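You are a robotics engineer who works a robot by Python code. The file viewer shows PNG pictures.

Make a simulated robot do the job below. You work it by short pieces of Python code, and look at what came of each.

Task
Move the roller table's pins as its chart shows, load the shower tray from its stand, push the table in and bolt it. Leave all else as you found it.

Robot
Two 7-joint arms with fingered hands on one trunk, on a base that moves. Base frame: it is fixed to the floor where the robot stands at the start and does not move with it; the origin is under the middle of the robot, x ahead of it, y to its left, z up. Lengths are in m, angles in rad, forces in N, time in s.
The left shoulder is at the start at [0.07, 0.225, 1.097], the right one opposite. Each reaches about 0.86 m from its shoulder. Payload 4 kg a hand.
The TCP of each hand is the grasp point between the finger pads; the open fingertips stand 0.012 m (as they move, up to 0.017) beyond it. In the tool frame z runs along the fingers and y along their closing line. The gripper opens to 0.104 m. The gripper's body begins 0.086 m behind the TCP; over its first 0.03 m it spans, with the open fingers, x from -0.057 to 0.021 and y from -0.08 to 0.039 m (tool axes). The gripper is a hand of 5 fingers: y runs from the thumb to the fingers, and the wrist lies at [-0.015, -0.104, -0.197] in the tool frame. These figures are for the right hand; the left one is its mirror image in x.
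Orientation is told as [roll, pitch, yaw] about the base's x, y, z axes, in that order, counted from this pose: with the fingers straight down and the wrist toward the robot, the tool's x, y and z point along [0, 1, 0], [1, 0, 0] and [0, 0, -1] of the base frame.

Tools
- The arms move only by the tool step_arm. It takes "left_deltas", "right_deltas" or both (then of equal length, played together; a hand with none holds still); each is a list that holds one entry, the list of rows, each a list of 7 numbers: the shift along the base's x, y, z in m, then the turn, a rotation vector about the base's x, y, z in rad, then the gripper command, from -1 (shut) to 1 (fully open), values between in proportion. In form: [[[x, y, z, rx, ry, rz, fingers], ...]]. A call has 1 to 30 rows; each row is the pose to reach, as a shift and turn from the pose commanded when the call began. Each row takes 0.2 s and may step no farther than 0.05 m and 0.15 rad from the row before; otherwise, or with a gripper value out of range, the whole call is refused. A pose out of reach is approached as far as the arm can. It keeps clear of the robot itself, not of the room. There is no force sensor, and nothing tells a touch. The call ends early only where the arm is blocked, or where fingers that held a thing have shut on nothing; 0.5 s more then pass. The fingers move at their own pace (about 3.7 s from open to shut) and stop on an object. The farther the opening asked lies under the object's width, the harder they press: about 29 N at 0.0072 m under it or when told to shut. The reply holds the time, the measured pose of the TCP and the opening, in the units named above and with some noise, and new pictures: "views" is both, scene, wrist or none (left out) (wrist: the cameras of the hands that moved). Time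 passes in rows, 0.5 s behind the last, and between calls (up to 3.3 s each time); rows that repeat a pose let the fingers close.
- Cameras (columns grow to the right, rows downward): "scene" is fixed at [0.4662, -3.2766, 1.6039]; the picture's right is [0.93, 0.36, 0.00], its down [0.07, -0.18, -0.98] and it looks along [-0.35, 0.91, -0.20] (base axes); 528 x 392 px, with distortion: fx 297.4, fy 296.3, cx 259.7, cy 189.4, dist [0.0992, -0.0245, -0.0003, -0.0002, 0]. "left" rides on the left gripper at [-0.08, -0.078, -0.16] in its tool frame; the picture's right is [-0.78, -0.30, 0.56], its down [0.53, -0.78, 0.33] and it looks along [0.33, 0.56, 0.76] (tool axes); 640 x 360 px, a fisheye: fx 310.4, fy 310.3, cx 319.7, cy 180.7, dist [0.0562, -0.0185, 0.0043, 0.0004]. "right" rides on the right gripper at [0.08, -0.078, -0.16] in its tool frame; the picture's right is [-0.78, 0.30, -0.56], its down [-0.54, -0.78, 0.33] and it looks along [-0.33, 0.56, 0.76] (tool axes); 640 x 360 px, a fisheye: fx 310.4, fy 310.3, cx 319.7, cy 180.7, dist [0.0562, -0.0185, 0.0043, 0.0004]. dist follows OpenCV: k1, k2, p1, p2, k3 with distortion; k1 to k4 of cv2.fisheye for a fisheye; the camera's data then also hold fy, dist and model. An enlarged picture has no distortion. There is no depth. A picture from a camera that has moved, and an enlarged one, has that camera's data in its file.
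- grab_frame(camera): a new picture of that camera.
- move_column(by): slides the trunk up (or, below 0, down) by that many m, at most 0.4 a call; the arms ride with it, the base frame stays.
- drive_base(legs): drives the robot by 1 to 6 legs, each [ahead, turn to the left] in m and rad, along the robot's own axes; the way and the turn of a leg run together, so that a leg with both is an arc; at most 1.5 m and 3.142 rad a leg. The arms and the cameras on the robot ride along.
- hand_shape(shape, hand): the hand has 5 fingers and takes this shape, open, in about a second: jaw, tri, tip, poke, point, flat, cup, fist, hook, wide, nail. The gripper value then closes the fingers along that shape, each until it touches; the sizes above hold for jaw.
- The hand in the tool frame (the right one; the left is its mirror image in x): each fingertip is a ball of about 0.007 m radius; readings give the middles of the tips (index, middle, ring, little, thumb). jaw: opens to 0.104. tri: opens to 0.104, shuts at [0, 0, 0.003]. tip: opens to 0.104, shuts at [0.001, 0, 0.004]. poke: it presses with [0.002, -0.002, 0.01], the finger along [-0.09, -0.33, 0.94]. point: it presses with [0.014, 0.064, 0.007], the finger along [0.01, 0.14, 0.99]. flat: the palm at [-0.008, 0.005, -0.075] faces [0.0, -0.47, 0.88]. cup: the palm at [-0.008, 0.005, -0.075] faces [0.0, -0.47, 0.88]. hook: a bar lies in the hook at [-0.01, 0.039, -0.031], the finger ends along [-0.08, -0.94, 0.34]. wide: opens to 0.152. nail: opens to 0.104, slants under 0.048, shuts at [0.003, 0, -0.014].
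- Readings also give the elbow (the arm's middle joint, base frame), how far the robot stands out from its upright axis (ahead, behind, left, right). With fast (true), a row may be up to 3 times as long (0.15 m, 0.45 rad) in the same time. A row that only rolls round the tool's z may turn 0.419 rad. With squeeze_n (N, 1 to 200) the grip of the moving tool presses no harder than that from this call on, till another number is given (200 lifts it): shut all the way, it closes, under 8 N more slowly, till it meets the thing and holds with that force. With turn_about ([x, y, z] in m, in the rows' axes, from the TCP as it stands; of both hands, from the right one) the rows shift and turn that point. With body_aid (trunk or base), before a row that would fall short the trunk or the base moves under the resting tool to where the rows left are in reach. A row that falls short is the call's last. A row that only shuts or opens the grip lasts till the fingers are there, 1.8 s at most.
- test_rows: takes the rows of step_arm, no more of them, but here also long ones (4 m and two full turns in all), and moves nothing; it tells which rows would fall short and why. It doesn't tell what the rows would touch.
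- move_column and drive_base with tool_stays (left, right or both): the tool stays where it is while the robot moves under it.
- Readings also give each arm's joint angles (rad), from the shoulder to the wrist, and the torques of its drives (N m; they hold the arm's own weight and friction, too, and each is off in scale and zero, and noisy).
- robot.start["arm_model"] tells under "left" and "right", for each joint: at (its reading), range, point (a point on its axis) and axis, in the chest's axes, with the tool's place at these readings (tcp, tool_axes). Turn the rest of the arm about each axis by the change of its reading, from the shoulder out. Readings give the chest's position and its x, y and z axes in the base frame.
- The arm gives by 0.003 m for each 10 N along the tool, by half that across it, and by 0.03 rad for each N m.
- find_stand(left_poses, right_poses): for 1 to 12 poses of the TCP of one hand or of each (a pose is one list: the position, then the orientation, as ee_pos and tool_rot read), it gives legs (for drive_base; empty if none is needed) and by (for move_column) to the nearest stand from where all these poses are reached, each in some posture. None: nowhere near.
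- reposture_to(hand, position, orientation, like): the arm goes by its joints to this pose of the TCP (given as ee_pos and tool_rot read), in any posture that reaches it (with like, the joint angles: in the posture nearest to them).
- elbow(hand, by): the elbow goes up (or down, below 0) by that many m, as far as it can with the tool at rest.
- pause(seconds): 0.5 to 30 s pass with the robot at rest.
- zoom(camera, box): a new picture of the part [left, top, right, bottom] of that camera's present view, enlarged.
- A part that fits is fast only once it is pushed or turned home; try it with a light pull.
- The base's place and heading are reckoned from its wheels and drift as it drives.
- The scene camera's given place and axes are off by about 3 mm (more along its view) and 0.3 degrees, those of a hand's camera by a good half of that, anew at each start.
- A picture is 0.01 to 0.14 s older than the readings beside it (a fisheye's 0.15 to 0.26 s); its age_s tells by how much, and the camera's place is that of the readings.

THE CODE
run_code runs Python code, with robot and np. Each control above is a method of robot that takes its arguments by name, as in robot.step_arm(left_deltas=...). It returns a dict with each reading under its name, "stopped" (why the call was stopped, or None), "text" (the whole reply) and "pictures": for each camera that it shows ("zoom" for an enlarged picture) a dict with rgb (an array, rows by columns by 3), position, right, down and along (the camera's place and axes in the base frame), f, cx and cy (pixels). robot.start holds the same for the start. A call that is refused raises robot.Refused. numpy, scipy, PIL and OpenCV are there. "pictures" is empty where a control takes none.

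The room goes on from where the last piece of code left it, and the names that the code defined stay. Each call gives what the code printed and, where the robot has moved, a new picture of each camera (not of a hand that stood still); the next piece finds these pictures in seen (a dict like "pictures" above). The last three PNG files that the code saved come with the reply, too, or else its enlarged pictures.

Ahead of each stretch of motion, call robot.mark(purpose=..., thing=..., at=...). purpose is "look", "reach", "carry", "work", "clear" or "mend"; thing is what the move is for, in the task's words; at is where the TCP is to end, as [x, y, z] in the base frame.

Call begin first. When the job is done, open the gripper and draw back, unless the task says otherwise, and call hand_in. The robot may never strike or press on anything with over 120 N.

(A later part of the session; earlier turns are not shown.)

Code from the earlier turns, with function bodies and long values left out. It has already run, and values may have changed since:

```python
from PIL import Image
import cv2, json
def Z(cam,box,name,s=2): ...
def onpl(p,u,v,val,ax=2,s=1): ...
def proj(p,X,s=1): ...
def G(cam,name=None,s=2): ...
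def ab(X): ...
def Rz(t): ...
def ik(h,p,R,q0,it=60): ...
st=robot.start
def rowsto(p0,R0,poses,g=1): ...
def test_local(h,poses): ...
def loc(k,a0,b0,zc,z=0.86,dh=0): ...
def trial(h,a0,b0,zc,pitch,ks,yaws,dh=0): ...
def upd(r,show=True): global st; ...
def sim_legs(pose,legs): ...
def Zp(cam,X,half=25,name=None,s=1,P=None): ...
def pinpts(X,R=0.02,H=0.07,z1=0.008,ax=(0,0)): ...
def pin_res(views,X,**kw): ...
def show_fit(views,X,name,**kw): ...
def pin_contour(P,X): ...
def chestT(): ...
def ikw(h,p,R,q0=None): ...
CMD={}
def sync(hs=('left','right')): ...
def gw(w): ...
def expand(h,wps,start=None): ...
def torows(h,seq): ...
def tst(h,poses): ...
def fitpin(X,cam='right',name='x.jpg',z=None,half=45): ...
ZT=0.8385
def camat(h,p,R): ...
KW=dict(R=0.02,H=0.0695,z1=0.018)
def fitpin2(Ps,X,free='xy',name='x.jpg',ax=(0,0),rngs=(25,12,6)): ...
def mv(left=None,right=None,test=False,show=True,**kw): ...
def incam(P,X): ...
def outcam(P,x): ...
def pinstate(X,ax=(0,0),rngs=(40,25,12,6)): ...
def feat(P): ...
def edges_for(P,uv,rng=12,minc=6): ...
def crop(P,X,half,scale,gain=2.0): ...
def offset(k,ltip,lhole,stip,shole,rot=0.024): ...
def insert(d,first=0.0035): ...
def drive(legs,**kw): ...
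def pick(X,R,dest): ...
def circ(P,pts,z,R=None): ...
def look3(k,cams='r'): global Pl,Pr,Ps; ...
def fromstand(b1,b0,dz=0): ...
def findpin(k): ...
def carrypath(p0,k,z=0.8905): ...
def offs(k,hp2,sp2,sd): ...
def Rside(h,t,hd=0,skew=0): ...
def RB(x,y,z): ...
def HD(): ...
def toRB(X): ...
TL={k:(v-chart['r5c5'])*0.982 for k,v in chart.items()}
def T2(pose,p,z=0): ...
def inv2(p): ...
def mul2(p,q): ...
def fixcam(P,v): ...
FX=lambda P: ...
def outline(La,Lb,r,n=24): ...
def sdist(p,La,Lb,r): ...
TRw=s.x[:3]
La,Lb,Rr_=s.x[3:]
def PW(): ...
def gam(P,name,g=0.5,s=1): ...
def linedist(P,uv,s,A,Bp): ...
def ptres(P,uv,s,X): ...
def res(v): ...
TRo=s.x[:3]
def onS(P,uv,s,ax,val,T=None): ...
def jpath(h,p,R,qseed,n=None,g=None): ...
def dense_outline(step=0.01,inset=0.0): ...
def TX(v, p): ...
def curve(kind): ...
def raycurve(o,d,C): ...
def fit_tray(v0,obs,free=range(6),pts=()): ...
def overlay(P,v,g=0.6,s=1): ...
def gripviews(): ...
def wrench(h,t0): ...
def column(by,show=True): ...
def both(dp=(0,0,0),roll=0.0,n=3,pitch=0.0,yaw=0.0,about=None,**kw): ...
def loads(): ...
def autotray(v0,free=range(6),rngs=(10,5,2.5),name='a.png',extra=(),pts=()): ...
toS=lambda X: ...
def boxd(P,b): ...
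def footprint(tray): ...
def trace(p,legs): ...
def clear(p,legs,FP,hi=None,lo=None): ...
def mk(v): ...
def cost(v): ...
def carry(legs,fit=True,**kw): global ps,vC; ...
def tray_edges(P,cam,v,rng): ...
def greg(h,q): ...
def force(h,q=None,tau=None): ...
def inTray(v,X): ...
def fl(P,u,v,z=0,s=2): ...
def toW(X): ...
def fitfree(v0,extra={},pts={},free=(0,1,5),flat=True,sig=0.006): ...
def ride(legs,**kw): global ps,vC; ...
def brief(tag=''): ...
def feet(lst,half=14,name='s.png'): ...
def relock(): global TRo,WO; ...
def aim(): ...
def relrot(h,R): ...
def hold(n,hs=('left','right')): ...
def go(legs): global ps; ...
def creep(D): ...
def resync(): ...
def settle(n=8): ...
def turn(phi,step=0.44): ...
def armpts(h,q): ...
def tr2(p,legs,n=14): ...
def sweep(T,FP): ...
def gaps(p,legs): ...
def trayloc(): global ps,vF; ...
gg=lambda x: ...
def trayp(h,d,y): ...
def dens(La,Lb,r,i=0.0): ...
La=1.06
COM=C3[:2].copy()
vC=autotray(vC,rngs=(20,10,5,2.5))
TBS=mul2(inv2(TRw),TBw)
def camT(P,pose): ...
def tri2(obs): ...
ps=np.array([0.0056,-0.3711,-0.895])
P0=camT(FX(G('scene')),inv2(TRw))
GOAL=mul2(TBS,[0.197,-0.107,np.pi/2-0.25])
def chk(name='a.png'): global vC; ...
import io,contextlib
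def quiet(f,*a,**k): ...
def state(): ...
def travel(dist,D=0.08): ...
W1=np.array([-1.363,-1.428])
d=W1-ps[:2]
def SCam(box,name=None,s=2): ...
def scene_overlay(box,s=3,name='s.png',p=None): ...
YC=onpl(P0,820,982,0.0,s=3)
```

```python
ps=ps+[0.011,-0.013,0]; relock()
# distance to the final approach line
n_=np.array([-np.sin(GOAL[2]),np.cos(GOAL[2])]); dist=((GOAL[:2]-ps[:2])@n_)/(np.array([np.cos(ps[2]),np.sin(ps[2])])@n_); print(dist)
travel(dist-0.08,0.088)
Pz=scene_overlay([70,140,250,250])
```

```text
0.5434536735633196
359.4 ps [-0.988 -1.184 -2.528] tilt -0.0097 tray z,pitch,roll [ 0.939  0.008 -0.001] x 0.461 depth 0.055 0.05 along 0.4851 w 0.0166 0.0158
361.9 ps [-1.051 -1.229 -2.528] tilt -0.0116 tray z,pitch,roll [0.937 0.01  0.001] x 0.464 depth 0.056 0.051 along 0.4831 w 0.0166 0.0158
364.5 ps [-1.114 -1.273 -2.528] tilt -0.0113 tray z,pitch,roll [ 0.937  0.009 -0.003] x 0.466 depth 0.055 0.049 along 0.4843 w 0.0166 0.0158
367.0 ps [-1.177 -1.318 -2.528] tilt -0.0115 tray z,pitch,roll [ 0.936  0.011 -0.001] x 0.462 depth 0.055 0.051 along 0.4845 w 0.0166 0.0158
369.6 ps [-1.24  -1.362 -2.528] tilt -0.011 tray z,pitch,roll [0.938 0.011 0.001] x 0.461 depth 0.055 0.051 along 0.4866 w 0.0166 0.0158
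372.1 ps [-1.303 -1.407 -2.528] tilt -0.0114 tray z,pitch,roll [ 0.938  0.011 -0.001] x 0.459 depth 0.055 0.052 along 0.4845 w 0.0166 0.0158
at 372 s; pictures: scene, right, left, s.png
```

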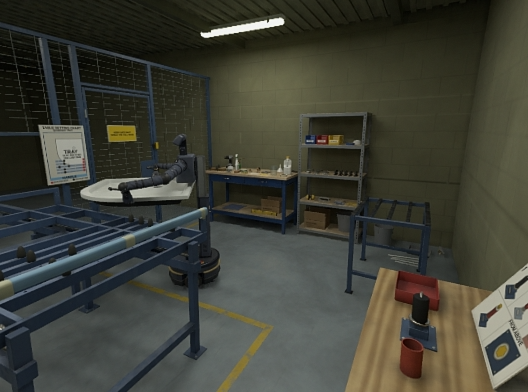

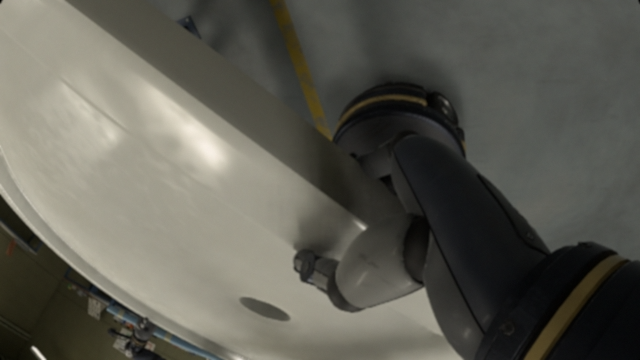

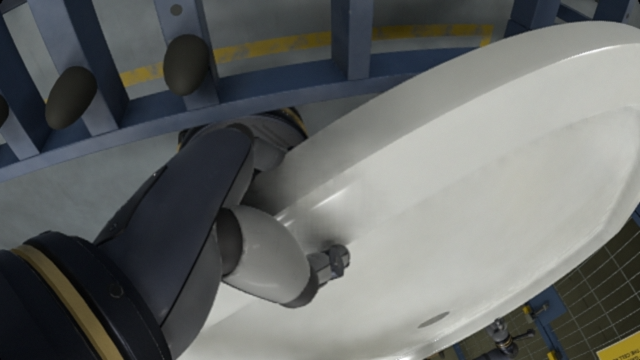

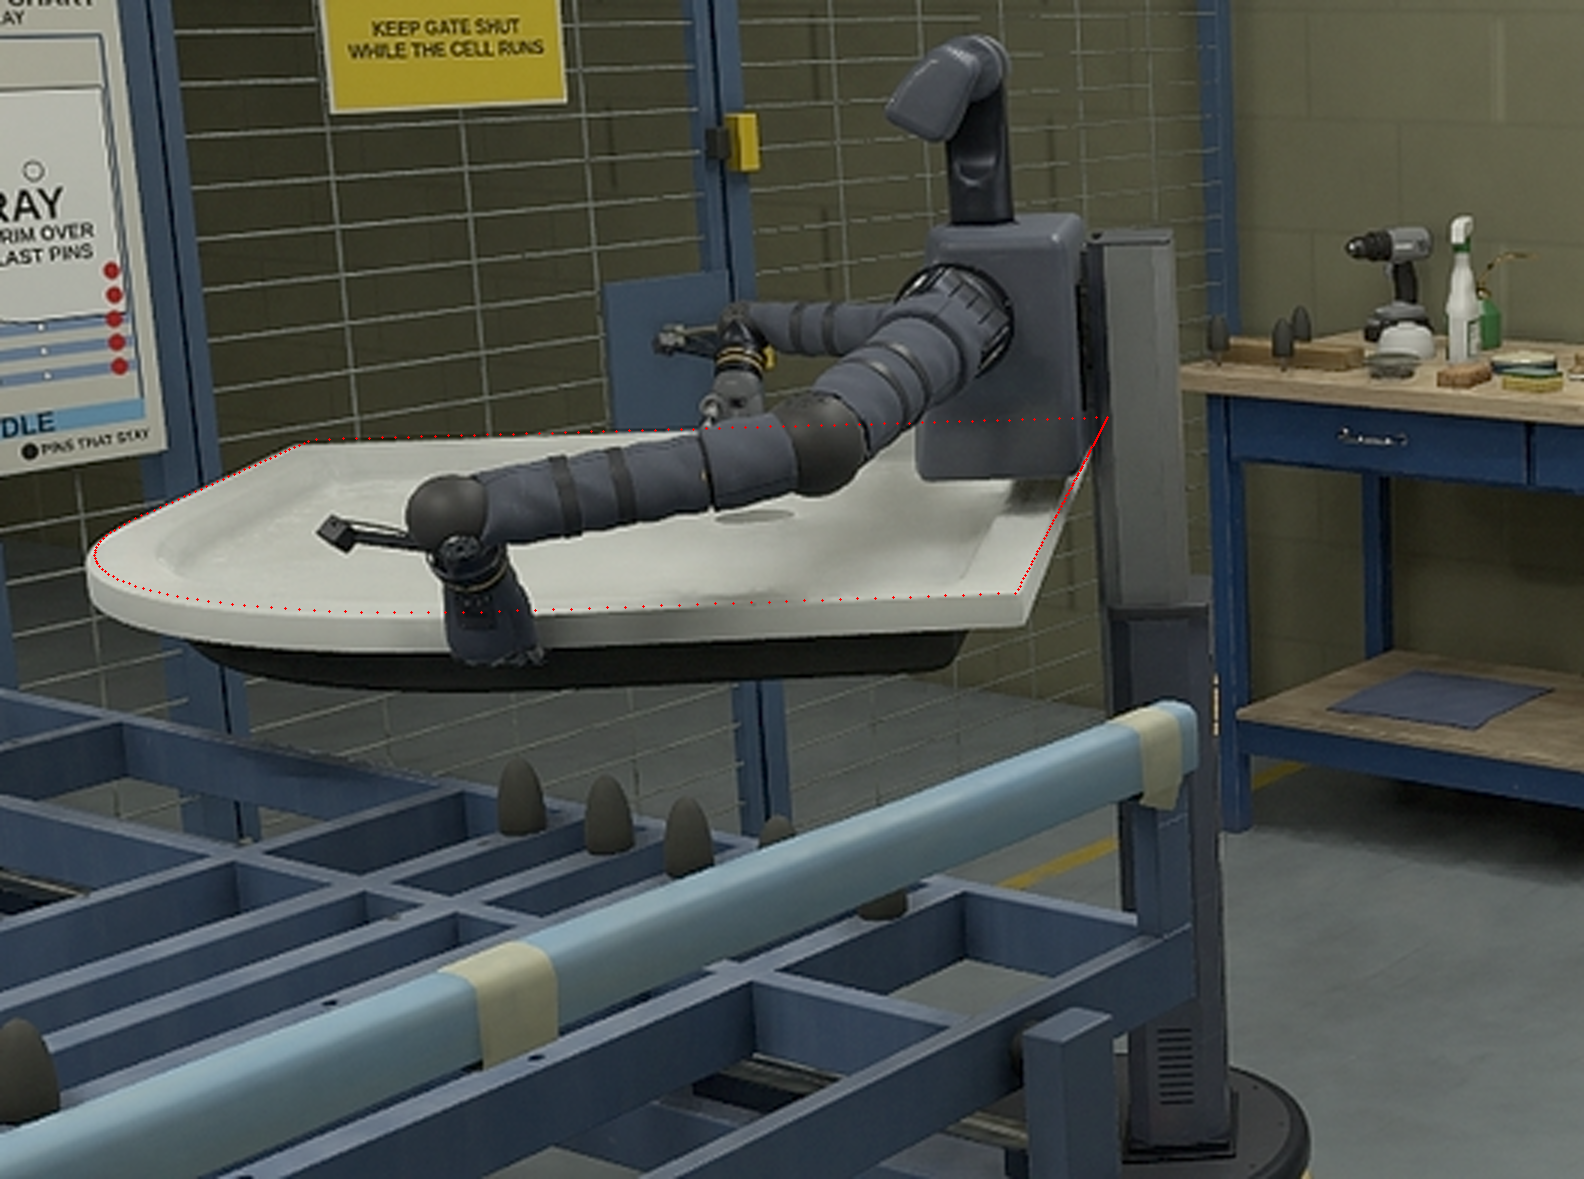

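```python
def TBo(): return mul2(TRo,TBS)
def TP(a,b,z=ZT): return T2(TBo(),[a,b],z)
def toT(X): return T2(inv2(TBo()),X[:2],X[2])
PINS=['r5c5','r4c5','r3c5','r2c5','r1c5','r5c2','r4c2','r3c3','r3c1','r2c2','r1c2']
def tabview(P,s=2,g=0.6,name='a.png'):
    im=cv2.resize((255*(np.asarray(P['rgb'])/255.)**g).astype(np.uint8),None,fx=s,fy=s,interpolation=cv2.INTER_CUBIC)
    def dots(X,col):
        X=X[(X-P['position'])@P['along']>0.03]
        if len(X):
            for u in proj(P,X,s):
                if np.abs(u).max()<1e4: cv2.circle(im,tuple(int(x) for x in u.round()),1,col,-1)
    dots(np.array([TP(a,-0.083) for a in np.arange(-0.6,1.1,0.01)]),(255,0,0))
    for k in PINS:
        X=pinpts(TP(*TL[k]))
        if ((X-P['position'])@P['along']>0.03).all():
            uv=proj(P,X,s)
            if np.abs(uv).max()<1e4: cv2.polylines(im,[cv2.convexHull(uv.round().astype(np.int32))],True,(0,255,0),1)
    if name: Image.fromarray(im).save(name)
    return im
Pl=G('left'); tabview(Pl)
Pr=Z('right',[165,5,215,55],'b.png',1)
```

```text
at 372 s; pictures: a.png, b.png
```

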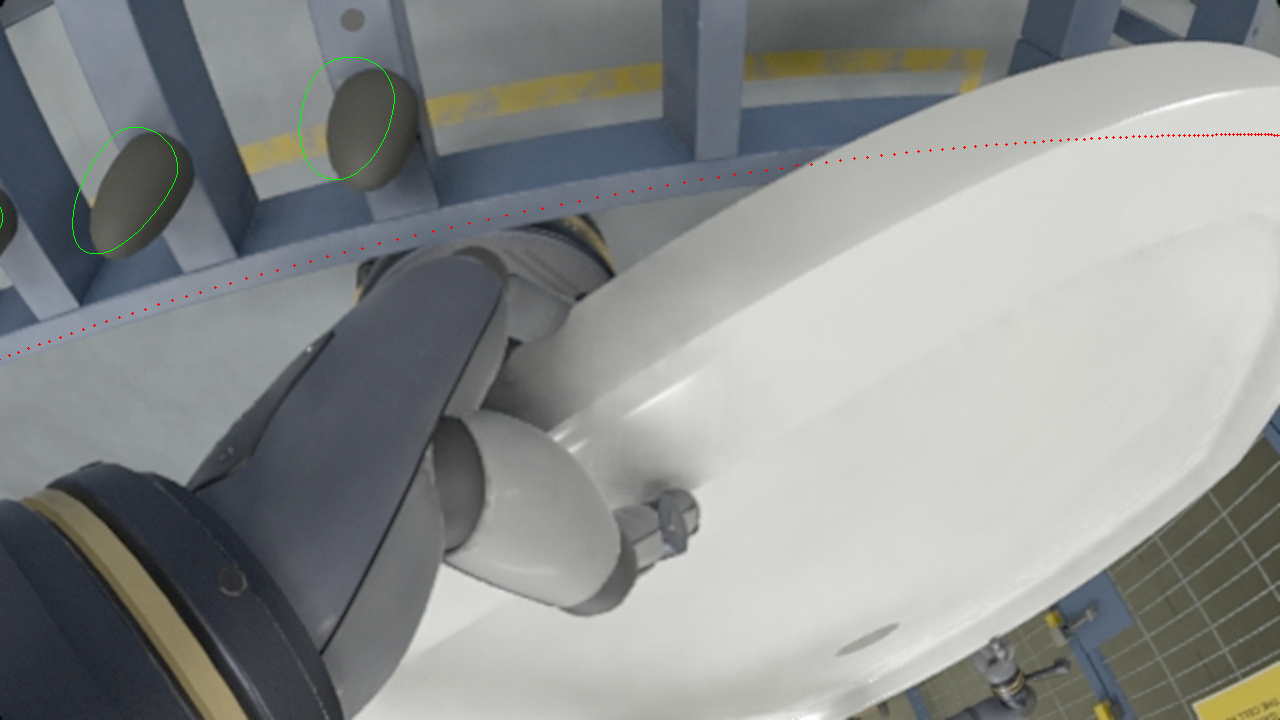

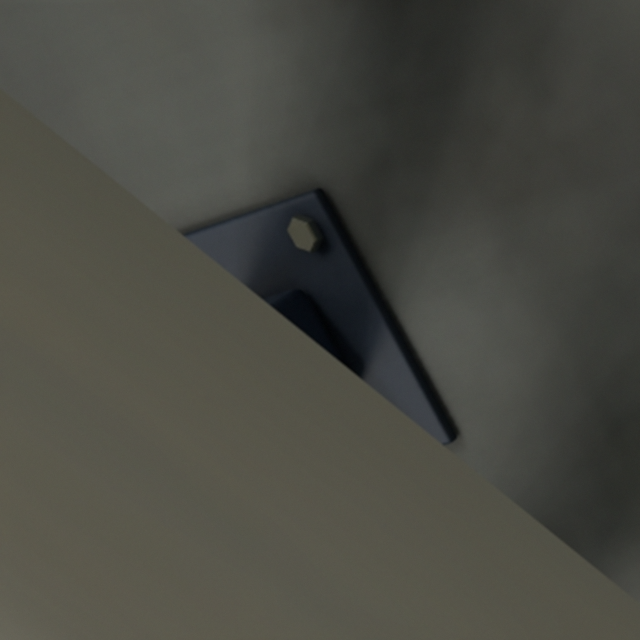

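```python
print(KW)
for k in ('r5c5','r4c5'):
    v,e=fitpin2([Pl],TP(*(TL[k]+[0.008,-0.005])),rngs=(12,6,3)); print(k,toT(v[:3]),e)
for uv in ((30,354),(150,317),(300,271),(450,233),(620,205),(745,186)): print('edge',toT(onpl(Pl,*uv,ZT,s=2)))
for uv in ((30,324),(150,283),(300,241),(520,190),(760,151)): print('inner',toT(onpl(Pl,*uv,ZT,s=2)))
for uv in ((698,160),(697,10),(737,153),(746,10)): print('bar',toT(onpl(Pl,*uv,ZT,s=2)))
for uv in ((318,190),(453,440),(300,290),(362,365)): print('plate',toT(onpl(Pr,*uv,0.008)))
```

```text
{'R': 0.02, 'H': 0.0695, 'z1': 0.018}
r5c5 [ 0.0094 -0.0089  0.8385] 0.284
r4c5 [-0.1074 -0.0061  0.8385] 0.29
edge [-0.2625 -0.0877  0.8385]
edge [-0.1602 -0.0896  0.8385]
edge [-0.0582 -0.0877  0.8385]
edge [ 0.0285 -0.0868  0.8385]
edge [ 0.1227 -0.0908  0.8385]
edge [ 0.1976 -0.0922  0.8385]
inner [-0.2446 -0.0671  0.8385]
inner [-0.1466 -0.0678  0.8385]
inner [-0.0508 -0.0693  0.8385]
inner [ 0.0699 -0.0695  0.8385]
inner [ 0.2052 -0.07    0.8385]
bar [ 0.1679 -0.0702  0.8385]
bar [0.166  0.0141 0.8385]
bar [ 0.191  -0.0693  0.8385]
bar [0.1915 0.0124 0.8385]
plate [0.6987 0.0405 0.008 ]
plate [0.581  0.0423 0.008 ]
plate [0.6628 0.0829 0.008 ]
plate [0.6244 0.0715 0.008 ]
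at 372 s; pictures: none, as the robot has not moved
```

```python
def corrT(da,db,dth=0.0,about=(0,0)):
    # the table's point 'about' is seen at about+(da,db) and the table turned by dth
    global ps
    E=mul2([about[0]+da,about[1]+db,dth],[-about[0],-about[1],0]); pT=mul2(inv2(TBS),ps); h0=ps[2]
    ps=mul2(TBS,mul2(inv2(E),pT)); ps[2]=h0-dth; relock(); print('robot in table frame',mul2(inv2(TBS),ps))
corrT(0.008,-0.0075,-0.006)
Pz=SCam([55,250,125,325]); Image.fromarray((255*(np.asarray(Pz['rgb'])/255.)**0.7).astype(np.uint8)).resize((Pz['rgb'].shape[1]*2,Pz['rgb'].shape[0]*2),Image.LANCZOS).save('s.png')
Pl2=Z('left',[470,0,640,90],'x.jpg',1); Image.fromarray((255*(np.asarray(Pl2['rgb'])/255.)**0.6).astype(np.uint8)).resize((1280,1280),Image.LANCZOS).save('a.png')
for a,b in ((0.48,0.12),(0.632,0.11)): print(proj(Pz,np.array([T2(TBS,[a,b],z) for z in (0,0.3)]),2),proj(Pl2,np.array([TP(a,b,z) for z in (0,0.3,0.6)]),2),proj(G('right'),TP(a,b,0)))
```

```text
robot in table frame [-0.019  -0.7215  0.6206]
[[514.0495 598.1532]
 [474.9196 279.1594]] [[-127.101   719.6878]
 [  -1.5501  708.9153]
 [ 246.6983  687.615 ]] [[200.1493  59.0617]]
[[417.5144 546.0096]
 [377.3854 234.8602]] [[ -6.6066 727.7993]
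 [150.2408 720.0948]
 [449.2338 705.4079]] [[187.3055  30.1077]]
at 372 s; pictures: s.png, a.png
```

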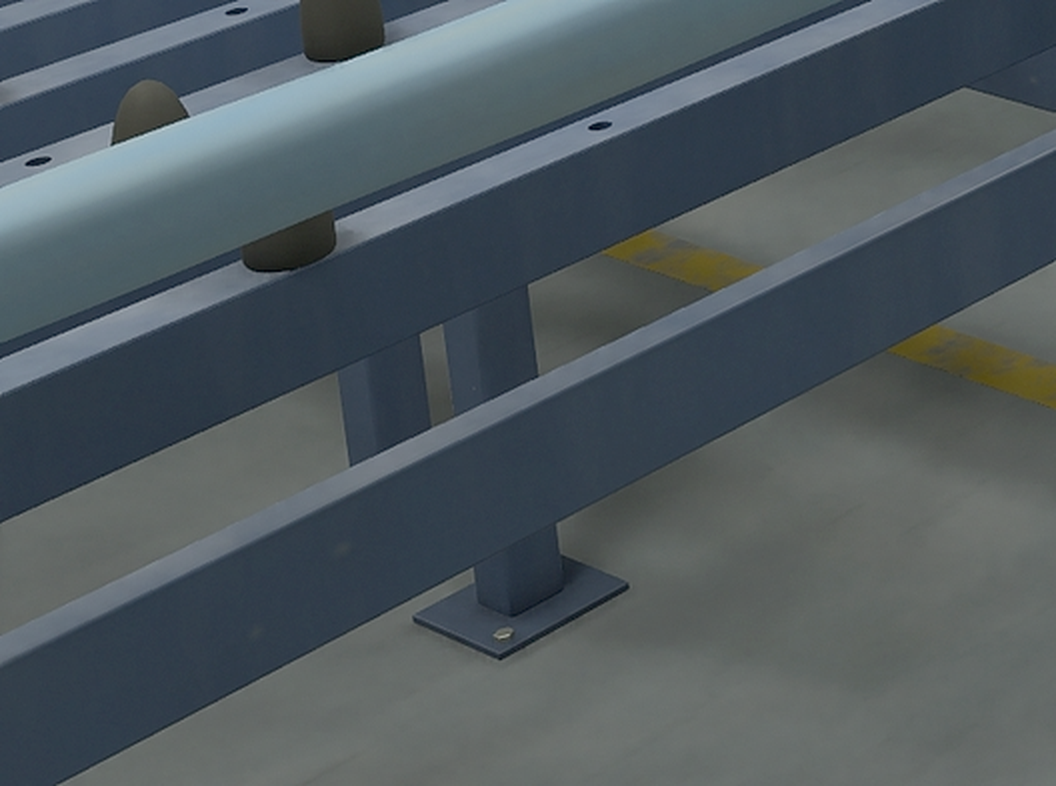

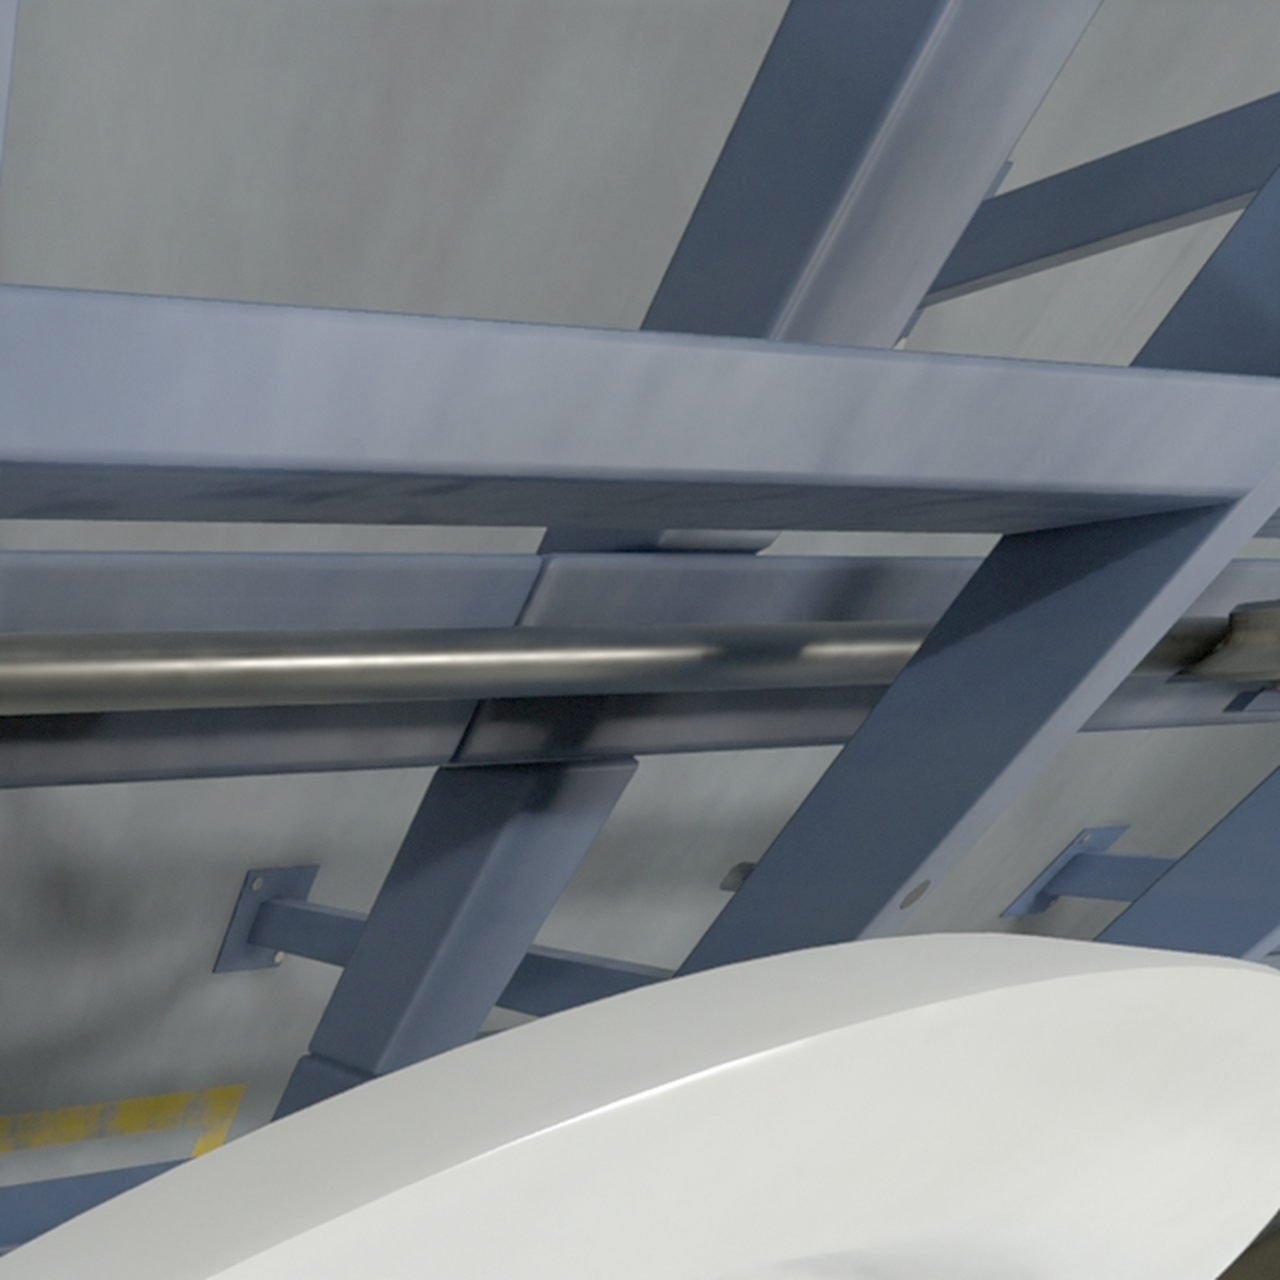

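```python
PP=np.array([TL[k] for k in PINS])
def sd_tray(P):
    # signed distance (+ outside) of points in tray coordinates
    c=np.array([La-Rr_,-(Lb-Rr_)]); d=boxd(P,(0,La,-Lb,0)); m=(P[:,0]>c[0])&(P[:,1]<c[1]); d[m]=np.linalg.norm(P[m]-c,axis=1)-Rr_; return d
def evalpose(B,xn=0.01,y0=0.002):
    T=mul2(B,[xn,y0-La/2,np.pi/2]); Pt=(PP-T[:2])@Rz(T[2])[:2,:2]; sd=sd_tray(Pt)
    o=dict(plate=np.hypot(B[0]-0.42,B[1]-0.045)-0.285,wall=(sd+0.08-0.02).min(),hand=boxd(Pt,(La-0.06,La+0.07,-0.478-0.026,-0.478+0.06)).min()-0.02,rail=1.052-T2(T,[0,-Lb])[0]-0.02,col=-0.083-T2(B,[-0.047,0.085])[1]-0.01,r5c2=-sd[5]-0.005)
    c=T2(T,COM); return o,dict(zip(PINS,sd.round(3))),c,T
for dl in (0.2,0.25,0.28,0.3,0.33,0.36):
    bs=max(((min(evalpose([a,b,np.pi/2-dl])[0].values()),a,b) for a in np.arange(0.12,0.26,0.005) for b in np.arange(-0.16,-0.06,0.004)))
    o,sd,c,T=evalpose([bs[1],bs[2],np.pi/2-dl]); print(dl,np.round(bs,3),{k:round(float(v),3) for k,v in o.items()},{k:float(sd[k]) for k in PINS[:3]+PINS[5:8]},c.round(3))
```

```text
0.2 [-0.     0.18  -0.108] {'plate': -0.0, 'wall': -0.0, 'hand': 0.072, 'rail': 0.134, 'col': 0.044, 'r5c2': 0.049} {'r5c5': -0.06, 'r4c5': -0.037, 'r3c5': -0.03, 'r5c2': -0.054, 'r4c2': 0.025, 'r3c3': 0.025} [0.3   0.363 0.   ]
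0.25 [ 0.01   0.165 -0.104] {'plate': 0.01, 'wall': 0.01, 'hand': 0.044, 'rail': 0.105, 'col': 0.036, 'r5c2': 0.044} {'r5c5': -0.05, 'r4c5': -0.022, 'r3c5': -0.008, 'r5c2': -0.049, 'r4c2': 0.032, 'r3c3': 0.032} [0.308 0.361 0.   ]
0.28 [ 0.014  0.16  -0.104] {'plate': 0.015, 'wall': 0.014, 'hand': 0.029, 'rail': 0.085, 'col': 0.033, 'r5c2': 0.035} {'r5c5': -0.046, 'r4c5': -0.014, 'r3c5': 0.003, 'r5c2': -0.04, 'r4c2': 0.041, 'r3c3': 0.041} [0.317 0.356 0.   ]
0.3 [ 0.016  0.15  -0.1  ] {'plate': 0.021, 'wall': 0.018, 'hand': 0.016, 'rail': 0.079, 'col': 0.027, 'r5c2': 0.037} {'r5c5': -0.041, 'r4c5': -0.008, 'r3c5': 0.012, 'r5c2': -0.042, 'r4c2': 0.039, 'r3c3': 0.04} [0.316 0.357 0.   ]
0.33 [ 0.012  0.135 -0.108] {'plate': 0.038, 'wall': 0.012, 'hand': 0.012, 'rail': 0.07, 'col': 0.032, 'r5c2': 0.028} {'r5c5': -0.048, 'r4c5': -0.012, 'r3c5': 0.011, 'r5c2': -0.033, 'r4c2': 0.047, 'r3c3': 0.044} [0.315 0.344 0.   ]
0.36 [ 0.005  0.125 -0.116] {'plate': 0.051, 'wall': 0.005, 'hand': 0.005, 'rail': 0.057, 'col': 0.037, 'r5c2': 0.015} {'r5c5': -0.055, 'r4c5': -0.014, 'r3c5': 0.012, 'r5c2': -0.02, 'r4c2': 0.058, 'r3c3': 0.052} [0.319 0.33  0.   ]
at 372 s; pictures: none, as the robot has not moved
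```

```python
def pT(): 
    p=mul2(inv2(TBS),ps); p[2]=(p[2]+np.pi)%(2*np.pi)-np.pi; return p
GT=np.array([0.165,-0.10]); d=GT-pT()[:2]; print(np.arctan2(d[1],d[0]),np.linalg.norm(d))
robot.mark(purpose='carry',thing='shower tray',at=T2(mul2(TBo(),[*GT,np.pi/2-0.28]),[0.495,-0.477],0.9215).tolist())
turn(np.arctan2(d[1],d[0])-pT()[2]); state()
travel(0.26,0.088)
Pl=G('left'); tabview(Pl); tabview(G('right'),name='b.png'); print(pT())
Pz=scene_overlay([40,150,230,270])
```

```text
1.2828985585283643 0.6481653752682163
dt 2.1 moved [-0.0068  0.0018  0.327 ] ps [-1.2931 -1.4116 -2.1947] aim RB [array([0.467 , 0.4791, 1.0472]), array([ 0.4693, -0.4765,  1.0481])] {}
 374.2 None tilt -0.0104 -0.0003 cz 1.2492 | l err [  6.  -0. -22.] F [ 10.   5. -52.] | r err [  6.   1. -24.] F [  2.  -8. -51.]
dt 2.1 moved [ 0.001  -0.0015  0.33  ] ps [-1.3015 -1.414  -1.8606] aim RB [array([0.4655, 0.4802, 1.0472]), array([ 0.4686, -0.4754,  1.0479])] {}
 376.3 None tilt -0.0103 -0.0003 cz 1.2494 | l err [  6.   1. -23.] F [ 10.   5. -52.] | r err [  6.   1. -24.] F [  3.  -8. -51.]
376.3 ps [-1.3   -1.414 -1.859] tilt -0.0103 tray z,pitch,roll [0.939 0.011 0.003] x 0.464 depth 0.053 0.052 along 0.4836 w 0.0166 0.0159
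dt 2.9 moved [ 0.0456  0.0021 -0.001 ] ps [-1.3107 -1.4584 -1.8604] aim RB [array([0.4663, 0.4787, 1.0472]), array([ 0.4706, -0.4768,  1.048 ])] {'stopped in leg 4': 'the robot was blocked; the commanded pose is now the measured one'}
 379.2 stopped in leg 4: the robot was blocked; the commanded pose is now the measured one tilt -0.0074 0.0004 cz 1.2502 | l err [  2.  -1. -20.] F [  9.   6. -52.] | r err [  4.  -0. -23.] F [  1.  -8. -51.]

settled 380.9 None tilt -0.0105 0.0004 cz 1.2499 | l err [  6.  -1. -22.] F [ 11.   6. -52.] | r err [  6.  -1. -25.] F [  2.  -8. -52.]
380.9 ps [-1.311 -1.458 -1.86 ] tilt -0.0105 tray z,pitch,roll [0.938 0.011 0.002] x 0.465 depth 0.053 0.051 along 0.4835 w 0.0166 0.0163
383.4 ps [-1.331 -1.527 -1.86 ] tilt -0.0112 tray z,pitch,roll [0.937 0.01  0.003] x 0.457 depth 0.054 0.053 along 0.486 w 0.0166 0.0163
385.9 ps [-1.352 -1.595 -1.86 ] tilt -0.0113 tray z,pitch,roll [0.936 0.012 0.002] x 0.461 depth 0.056 0.052 along 0.4838 w 0.0166 0.0163
388.4 ps [-1.372 -1.664 -1.86 ] tilt -0.0115 tray z,pitch,roll [0.938 0.011 0.001] x 0.463 depth 0.054 0.052 along 0.4835 w 0.0166 0.0163
[ 0.053  -0.4717  1.2819]
at 388 s; pictures: scene, right, left, a.png, b.png, s.png
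```

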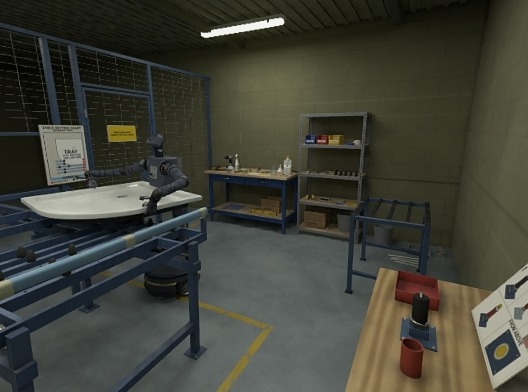

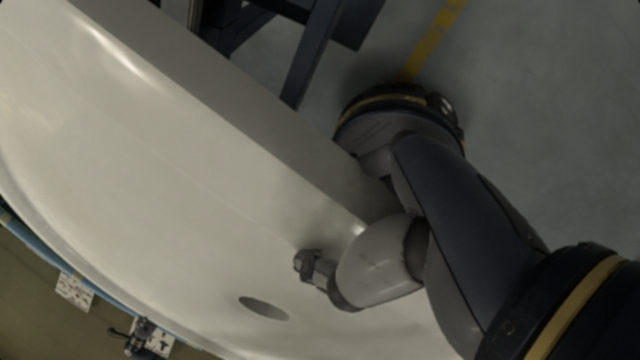

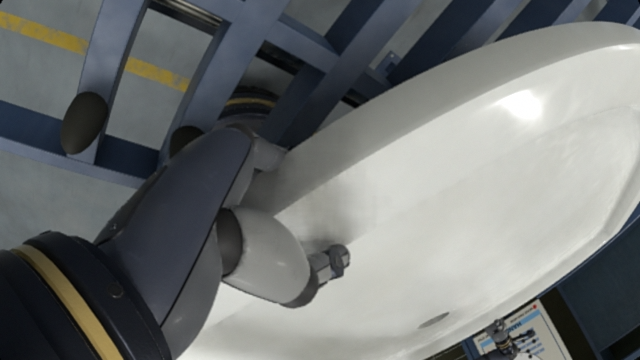

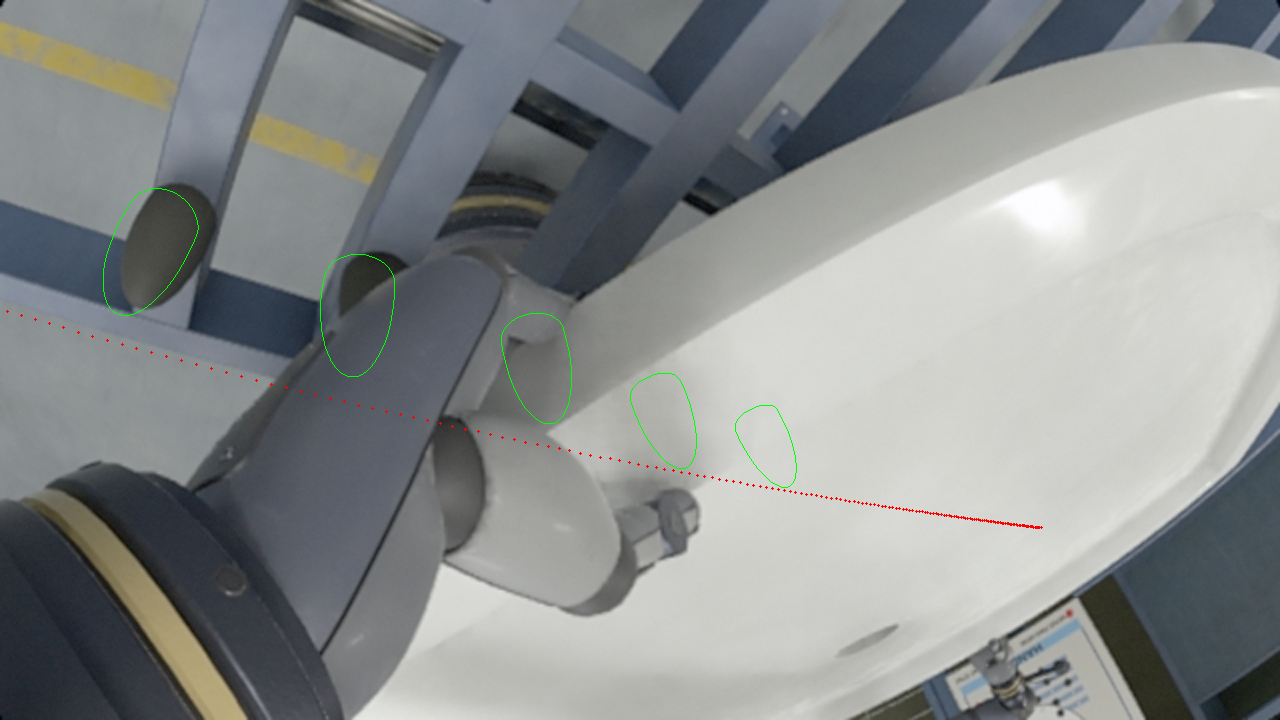

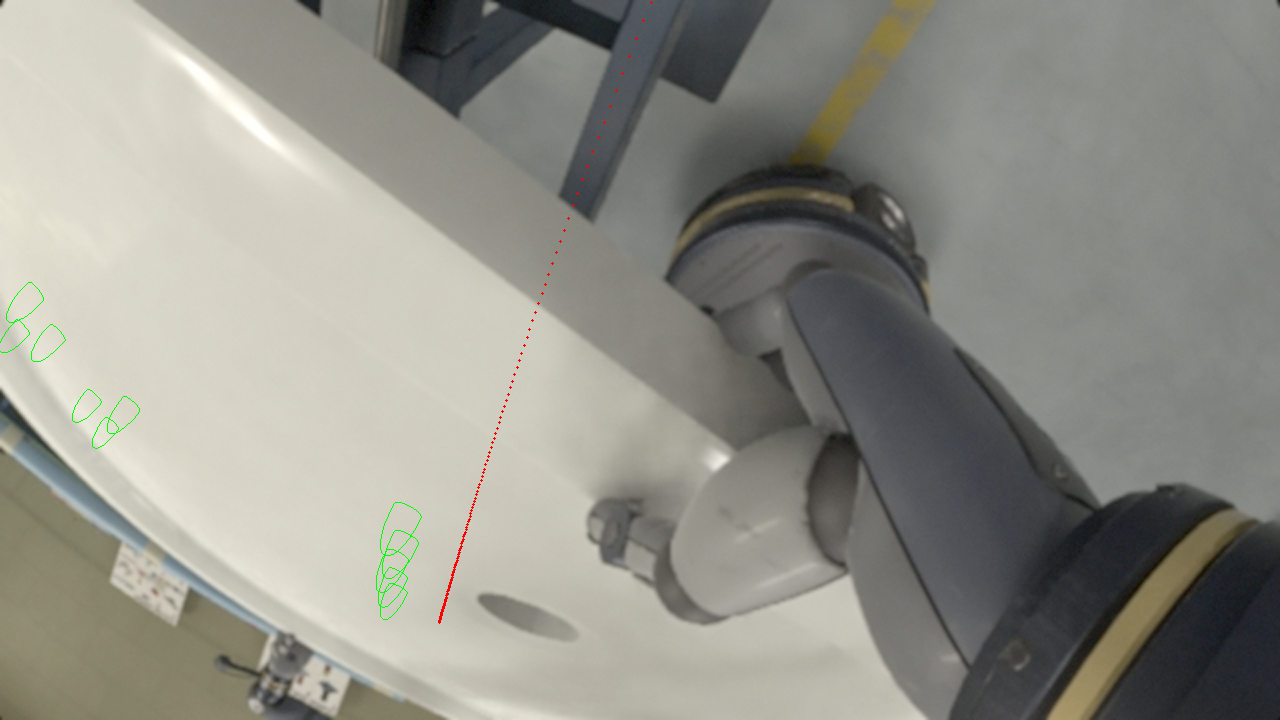

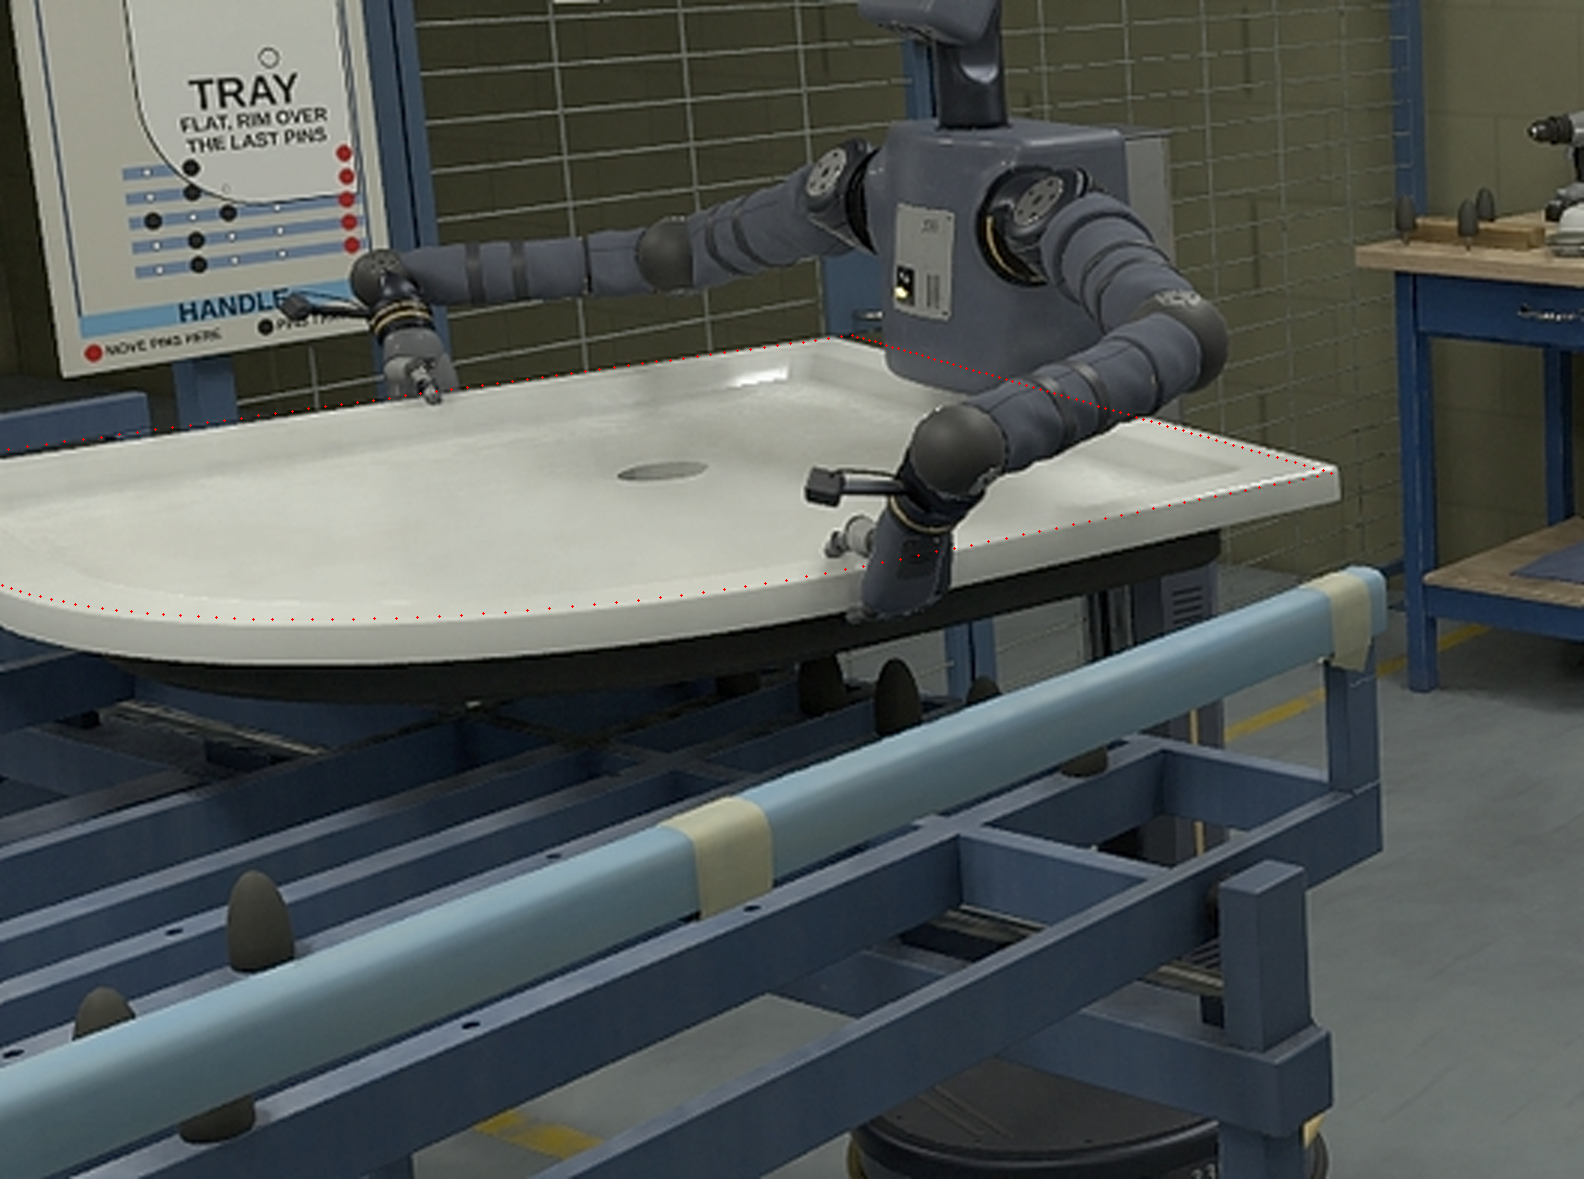

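```python
v,e=fitpin2([Pl],TP(*(TL['r1c5']+[0.007,0.005])),rngs=(12,6,3)); print(toT(v[:3])-[*TL['r1c5'],0],e)
Pr=G('right')
for uv in ((10,307),(130,340),(275,380)): print('edge L',toT(onpl(Pl,*uv,ZT,s=2)))
for uv in ((668,5),(580,205)): print('edge R',toT(onpl(Pr,*uv,ZT,s=2)))
for uv in ((629,5),(560,192)): print('inner R',toT(onpl(Pr,*uv,ZT,s=2)))
def ZG(cam,box,name,g=0.6,s=2):
    P=Z(cam,box,'x.jpg',1); Image.fromarray((255*(np.asarray(P['rgb'])/255.)**g).astype(np.uint8)).resize((P['rgb'].shape[1]*s,P['rgb'].shape[0]*s),Image.LANCZOS).save(name); return P
Pq=ZG('right',[200,0,420,110],'a.png')
for z in (0.1,0.3,0.5,0.6,0.7,0.77): print(z,toT(onpl(Pr,716,100,z,s=2)))
```

```text
[0.0103 0.0101 0.8385] 0.529
edge L [-0.5476 -0.0793  0.8385]
edge L [-0.4647 -0.0775  0.8385]
edge L [-0.3683 -0.0788  0.8385]
edge R [ 0.7119 -0.0908  0.8385]
edge R [ 0.5826 -0.087   0.8385]
inner R [ 0.7041 -0.0741  0.8385]
inner R [ 0.5851 -0.0734  0.8385]
0.1 [ 0.3366 -0.1447  0.1   ]
0.3 [ 0.4292 -0.1407  0.3   ]
0.5 [ 0.5218 -0.1367  0.5   ]
0.6 [ 0.5681 -0.1347  0.6   ]
0.7 [ 0.6144 -0.1327  0.7   ]
0.77 [ 0.6468 -0.1313  0.77  ]
at 388 s; pictures: a.png
```

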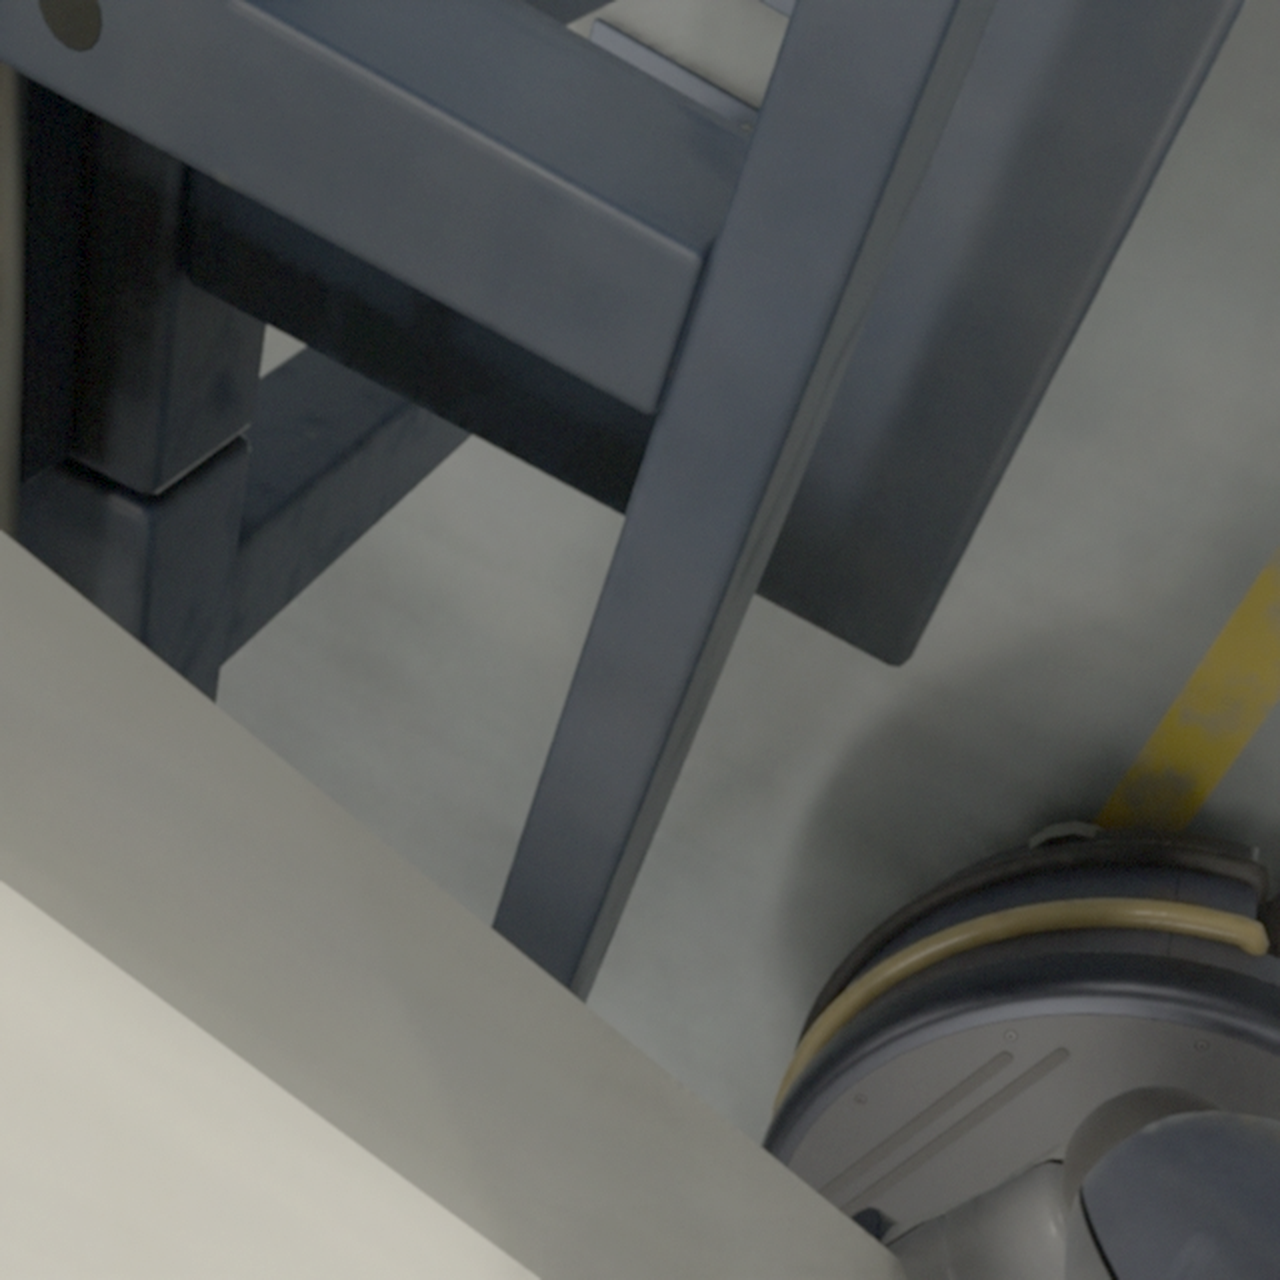

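```python
corrT(0.010,0.005,-0.01,about=(-0.455,0.015))
travel(0.30,0.076)
Pl=G('left'); Pr=G('right'); tabview(Pl); tabview(Pr,name='b.png'); print(pT())
Pz=scene_overlay([0,150,210,290])
```

```text
robot in table frame [ 0.0479 -0.4717  1.2919]
390.9 ps [-1.388 -1.736 -1.85 ] tilt -0.0111 tray z,pitch,roll [0.938 0.011 0.001] x 0.46 depth 0.053 0.052 along 0.484 w 0.0166 0.0163
393.7 ps [-1.408 -1.808 -1.85 ] tilt -0.0097 tray z,pitch,roll [0.939 0.012 0.003] x 0.463 depth 0.052 0.052 along 0.4829 w 0.0166 0.0163
396.2 ps [-1.429 -1.88  -1.85 ] tilt -0.0114 tray z,pitch,roll [0.937 0.012 0.001] x 0.461 depth 0.054 0.052 along 0.4853 w 0.0166 0.0163
399.1 ps [-1.45  -1.952 -1.85 ] tilt -0.0097 tray z,pitch,roll [0.939 0.01  0.003] x 0.463 depth 0.054 0.052 along 0.4833 w 0.0166 0.0163
[ 0.1305 -0.1832  1.2919]
at 399 s; pictures: scene, right, left, a.png, b.png, s.png
```

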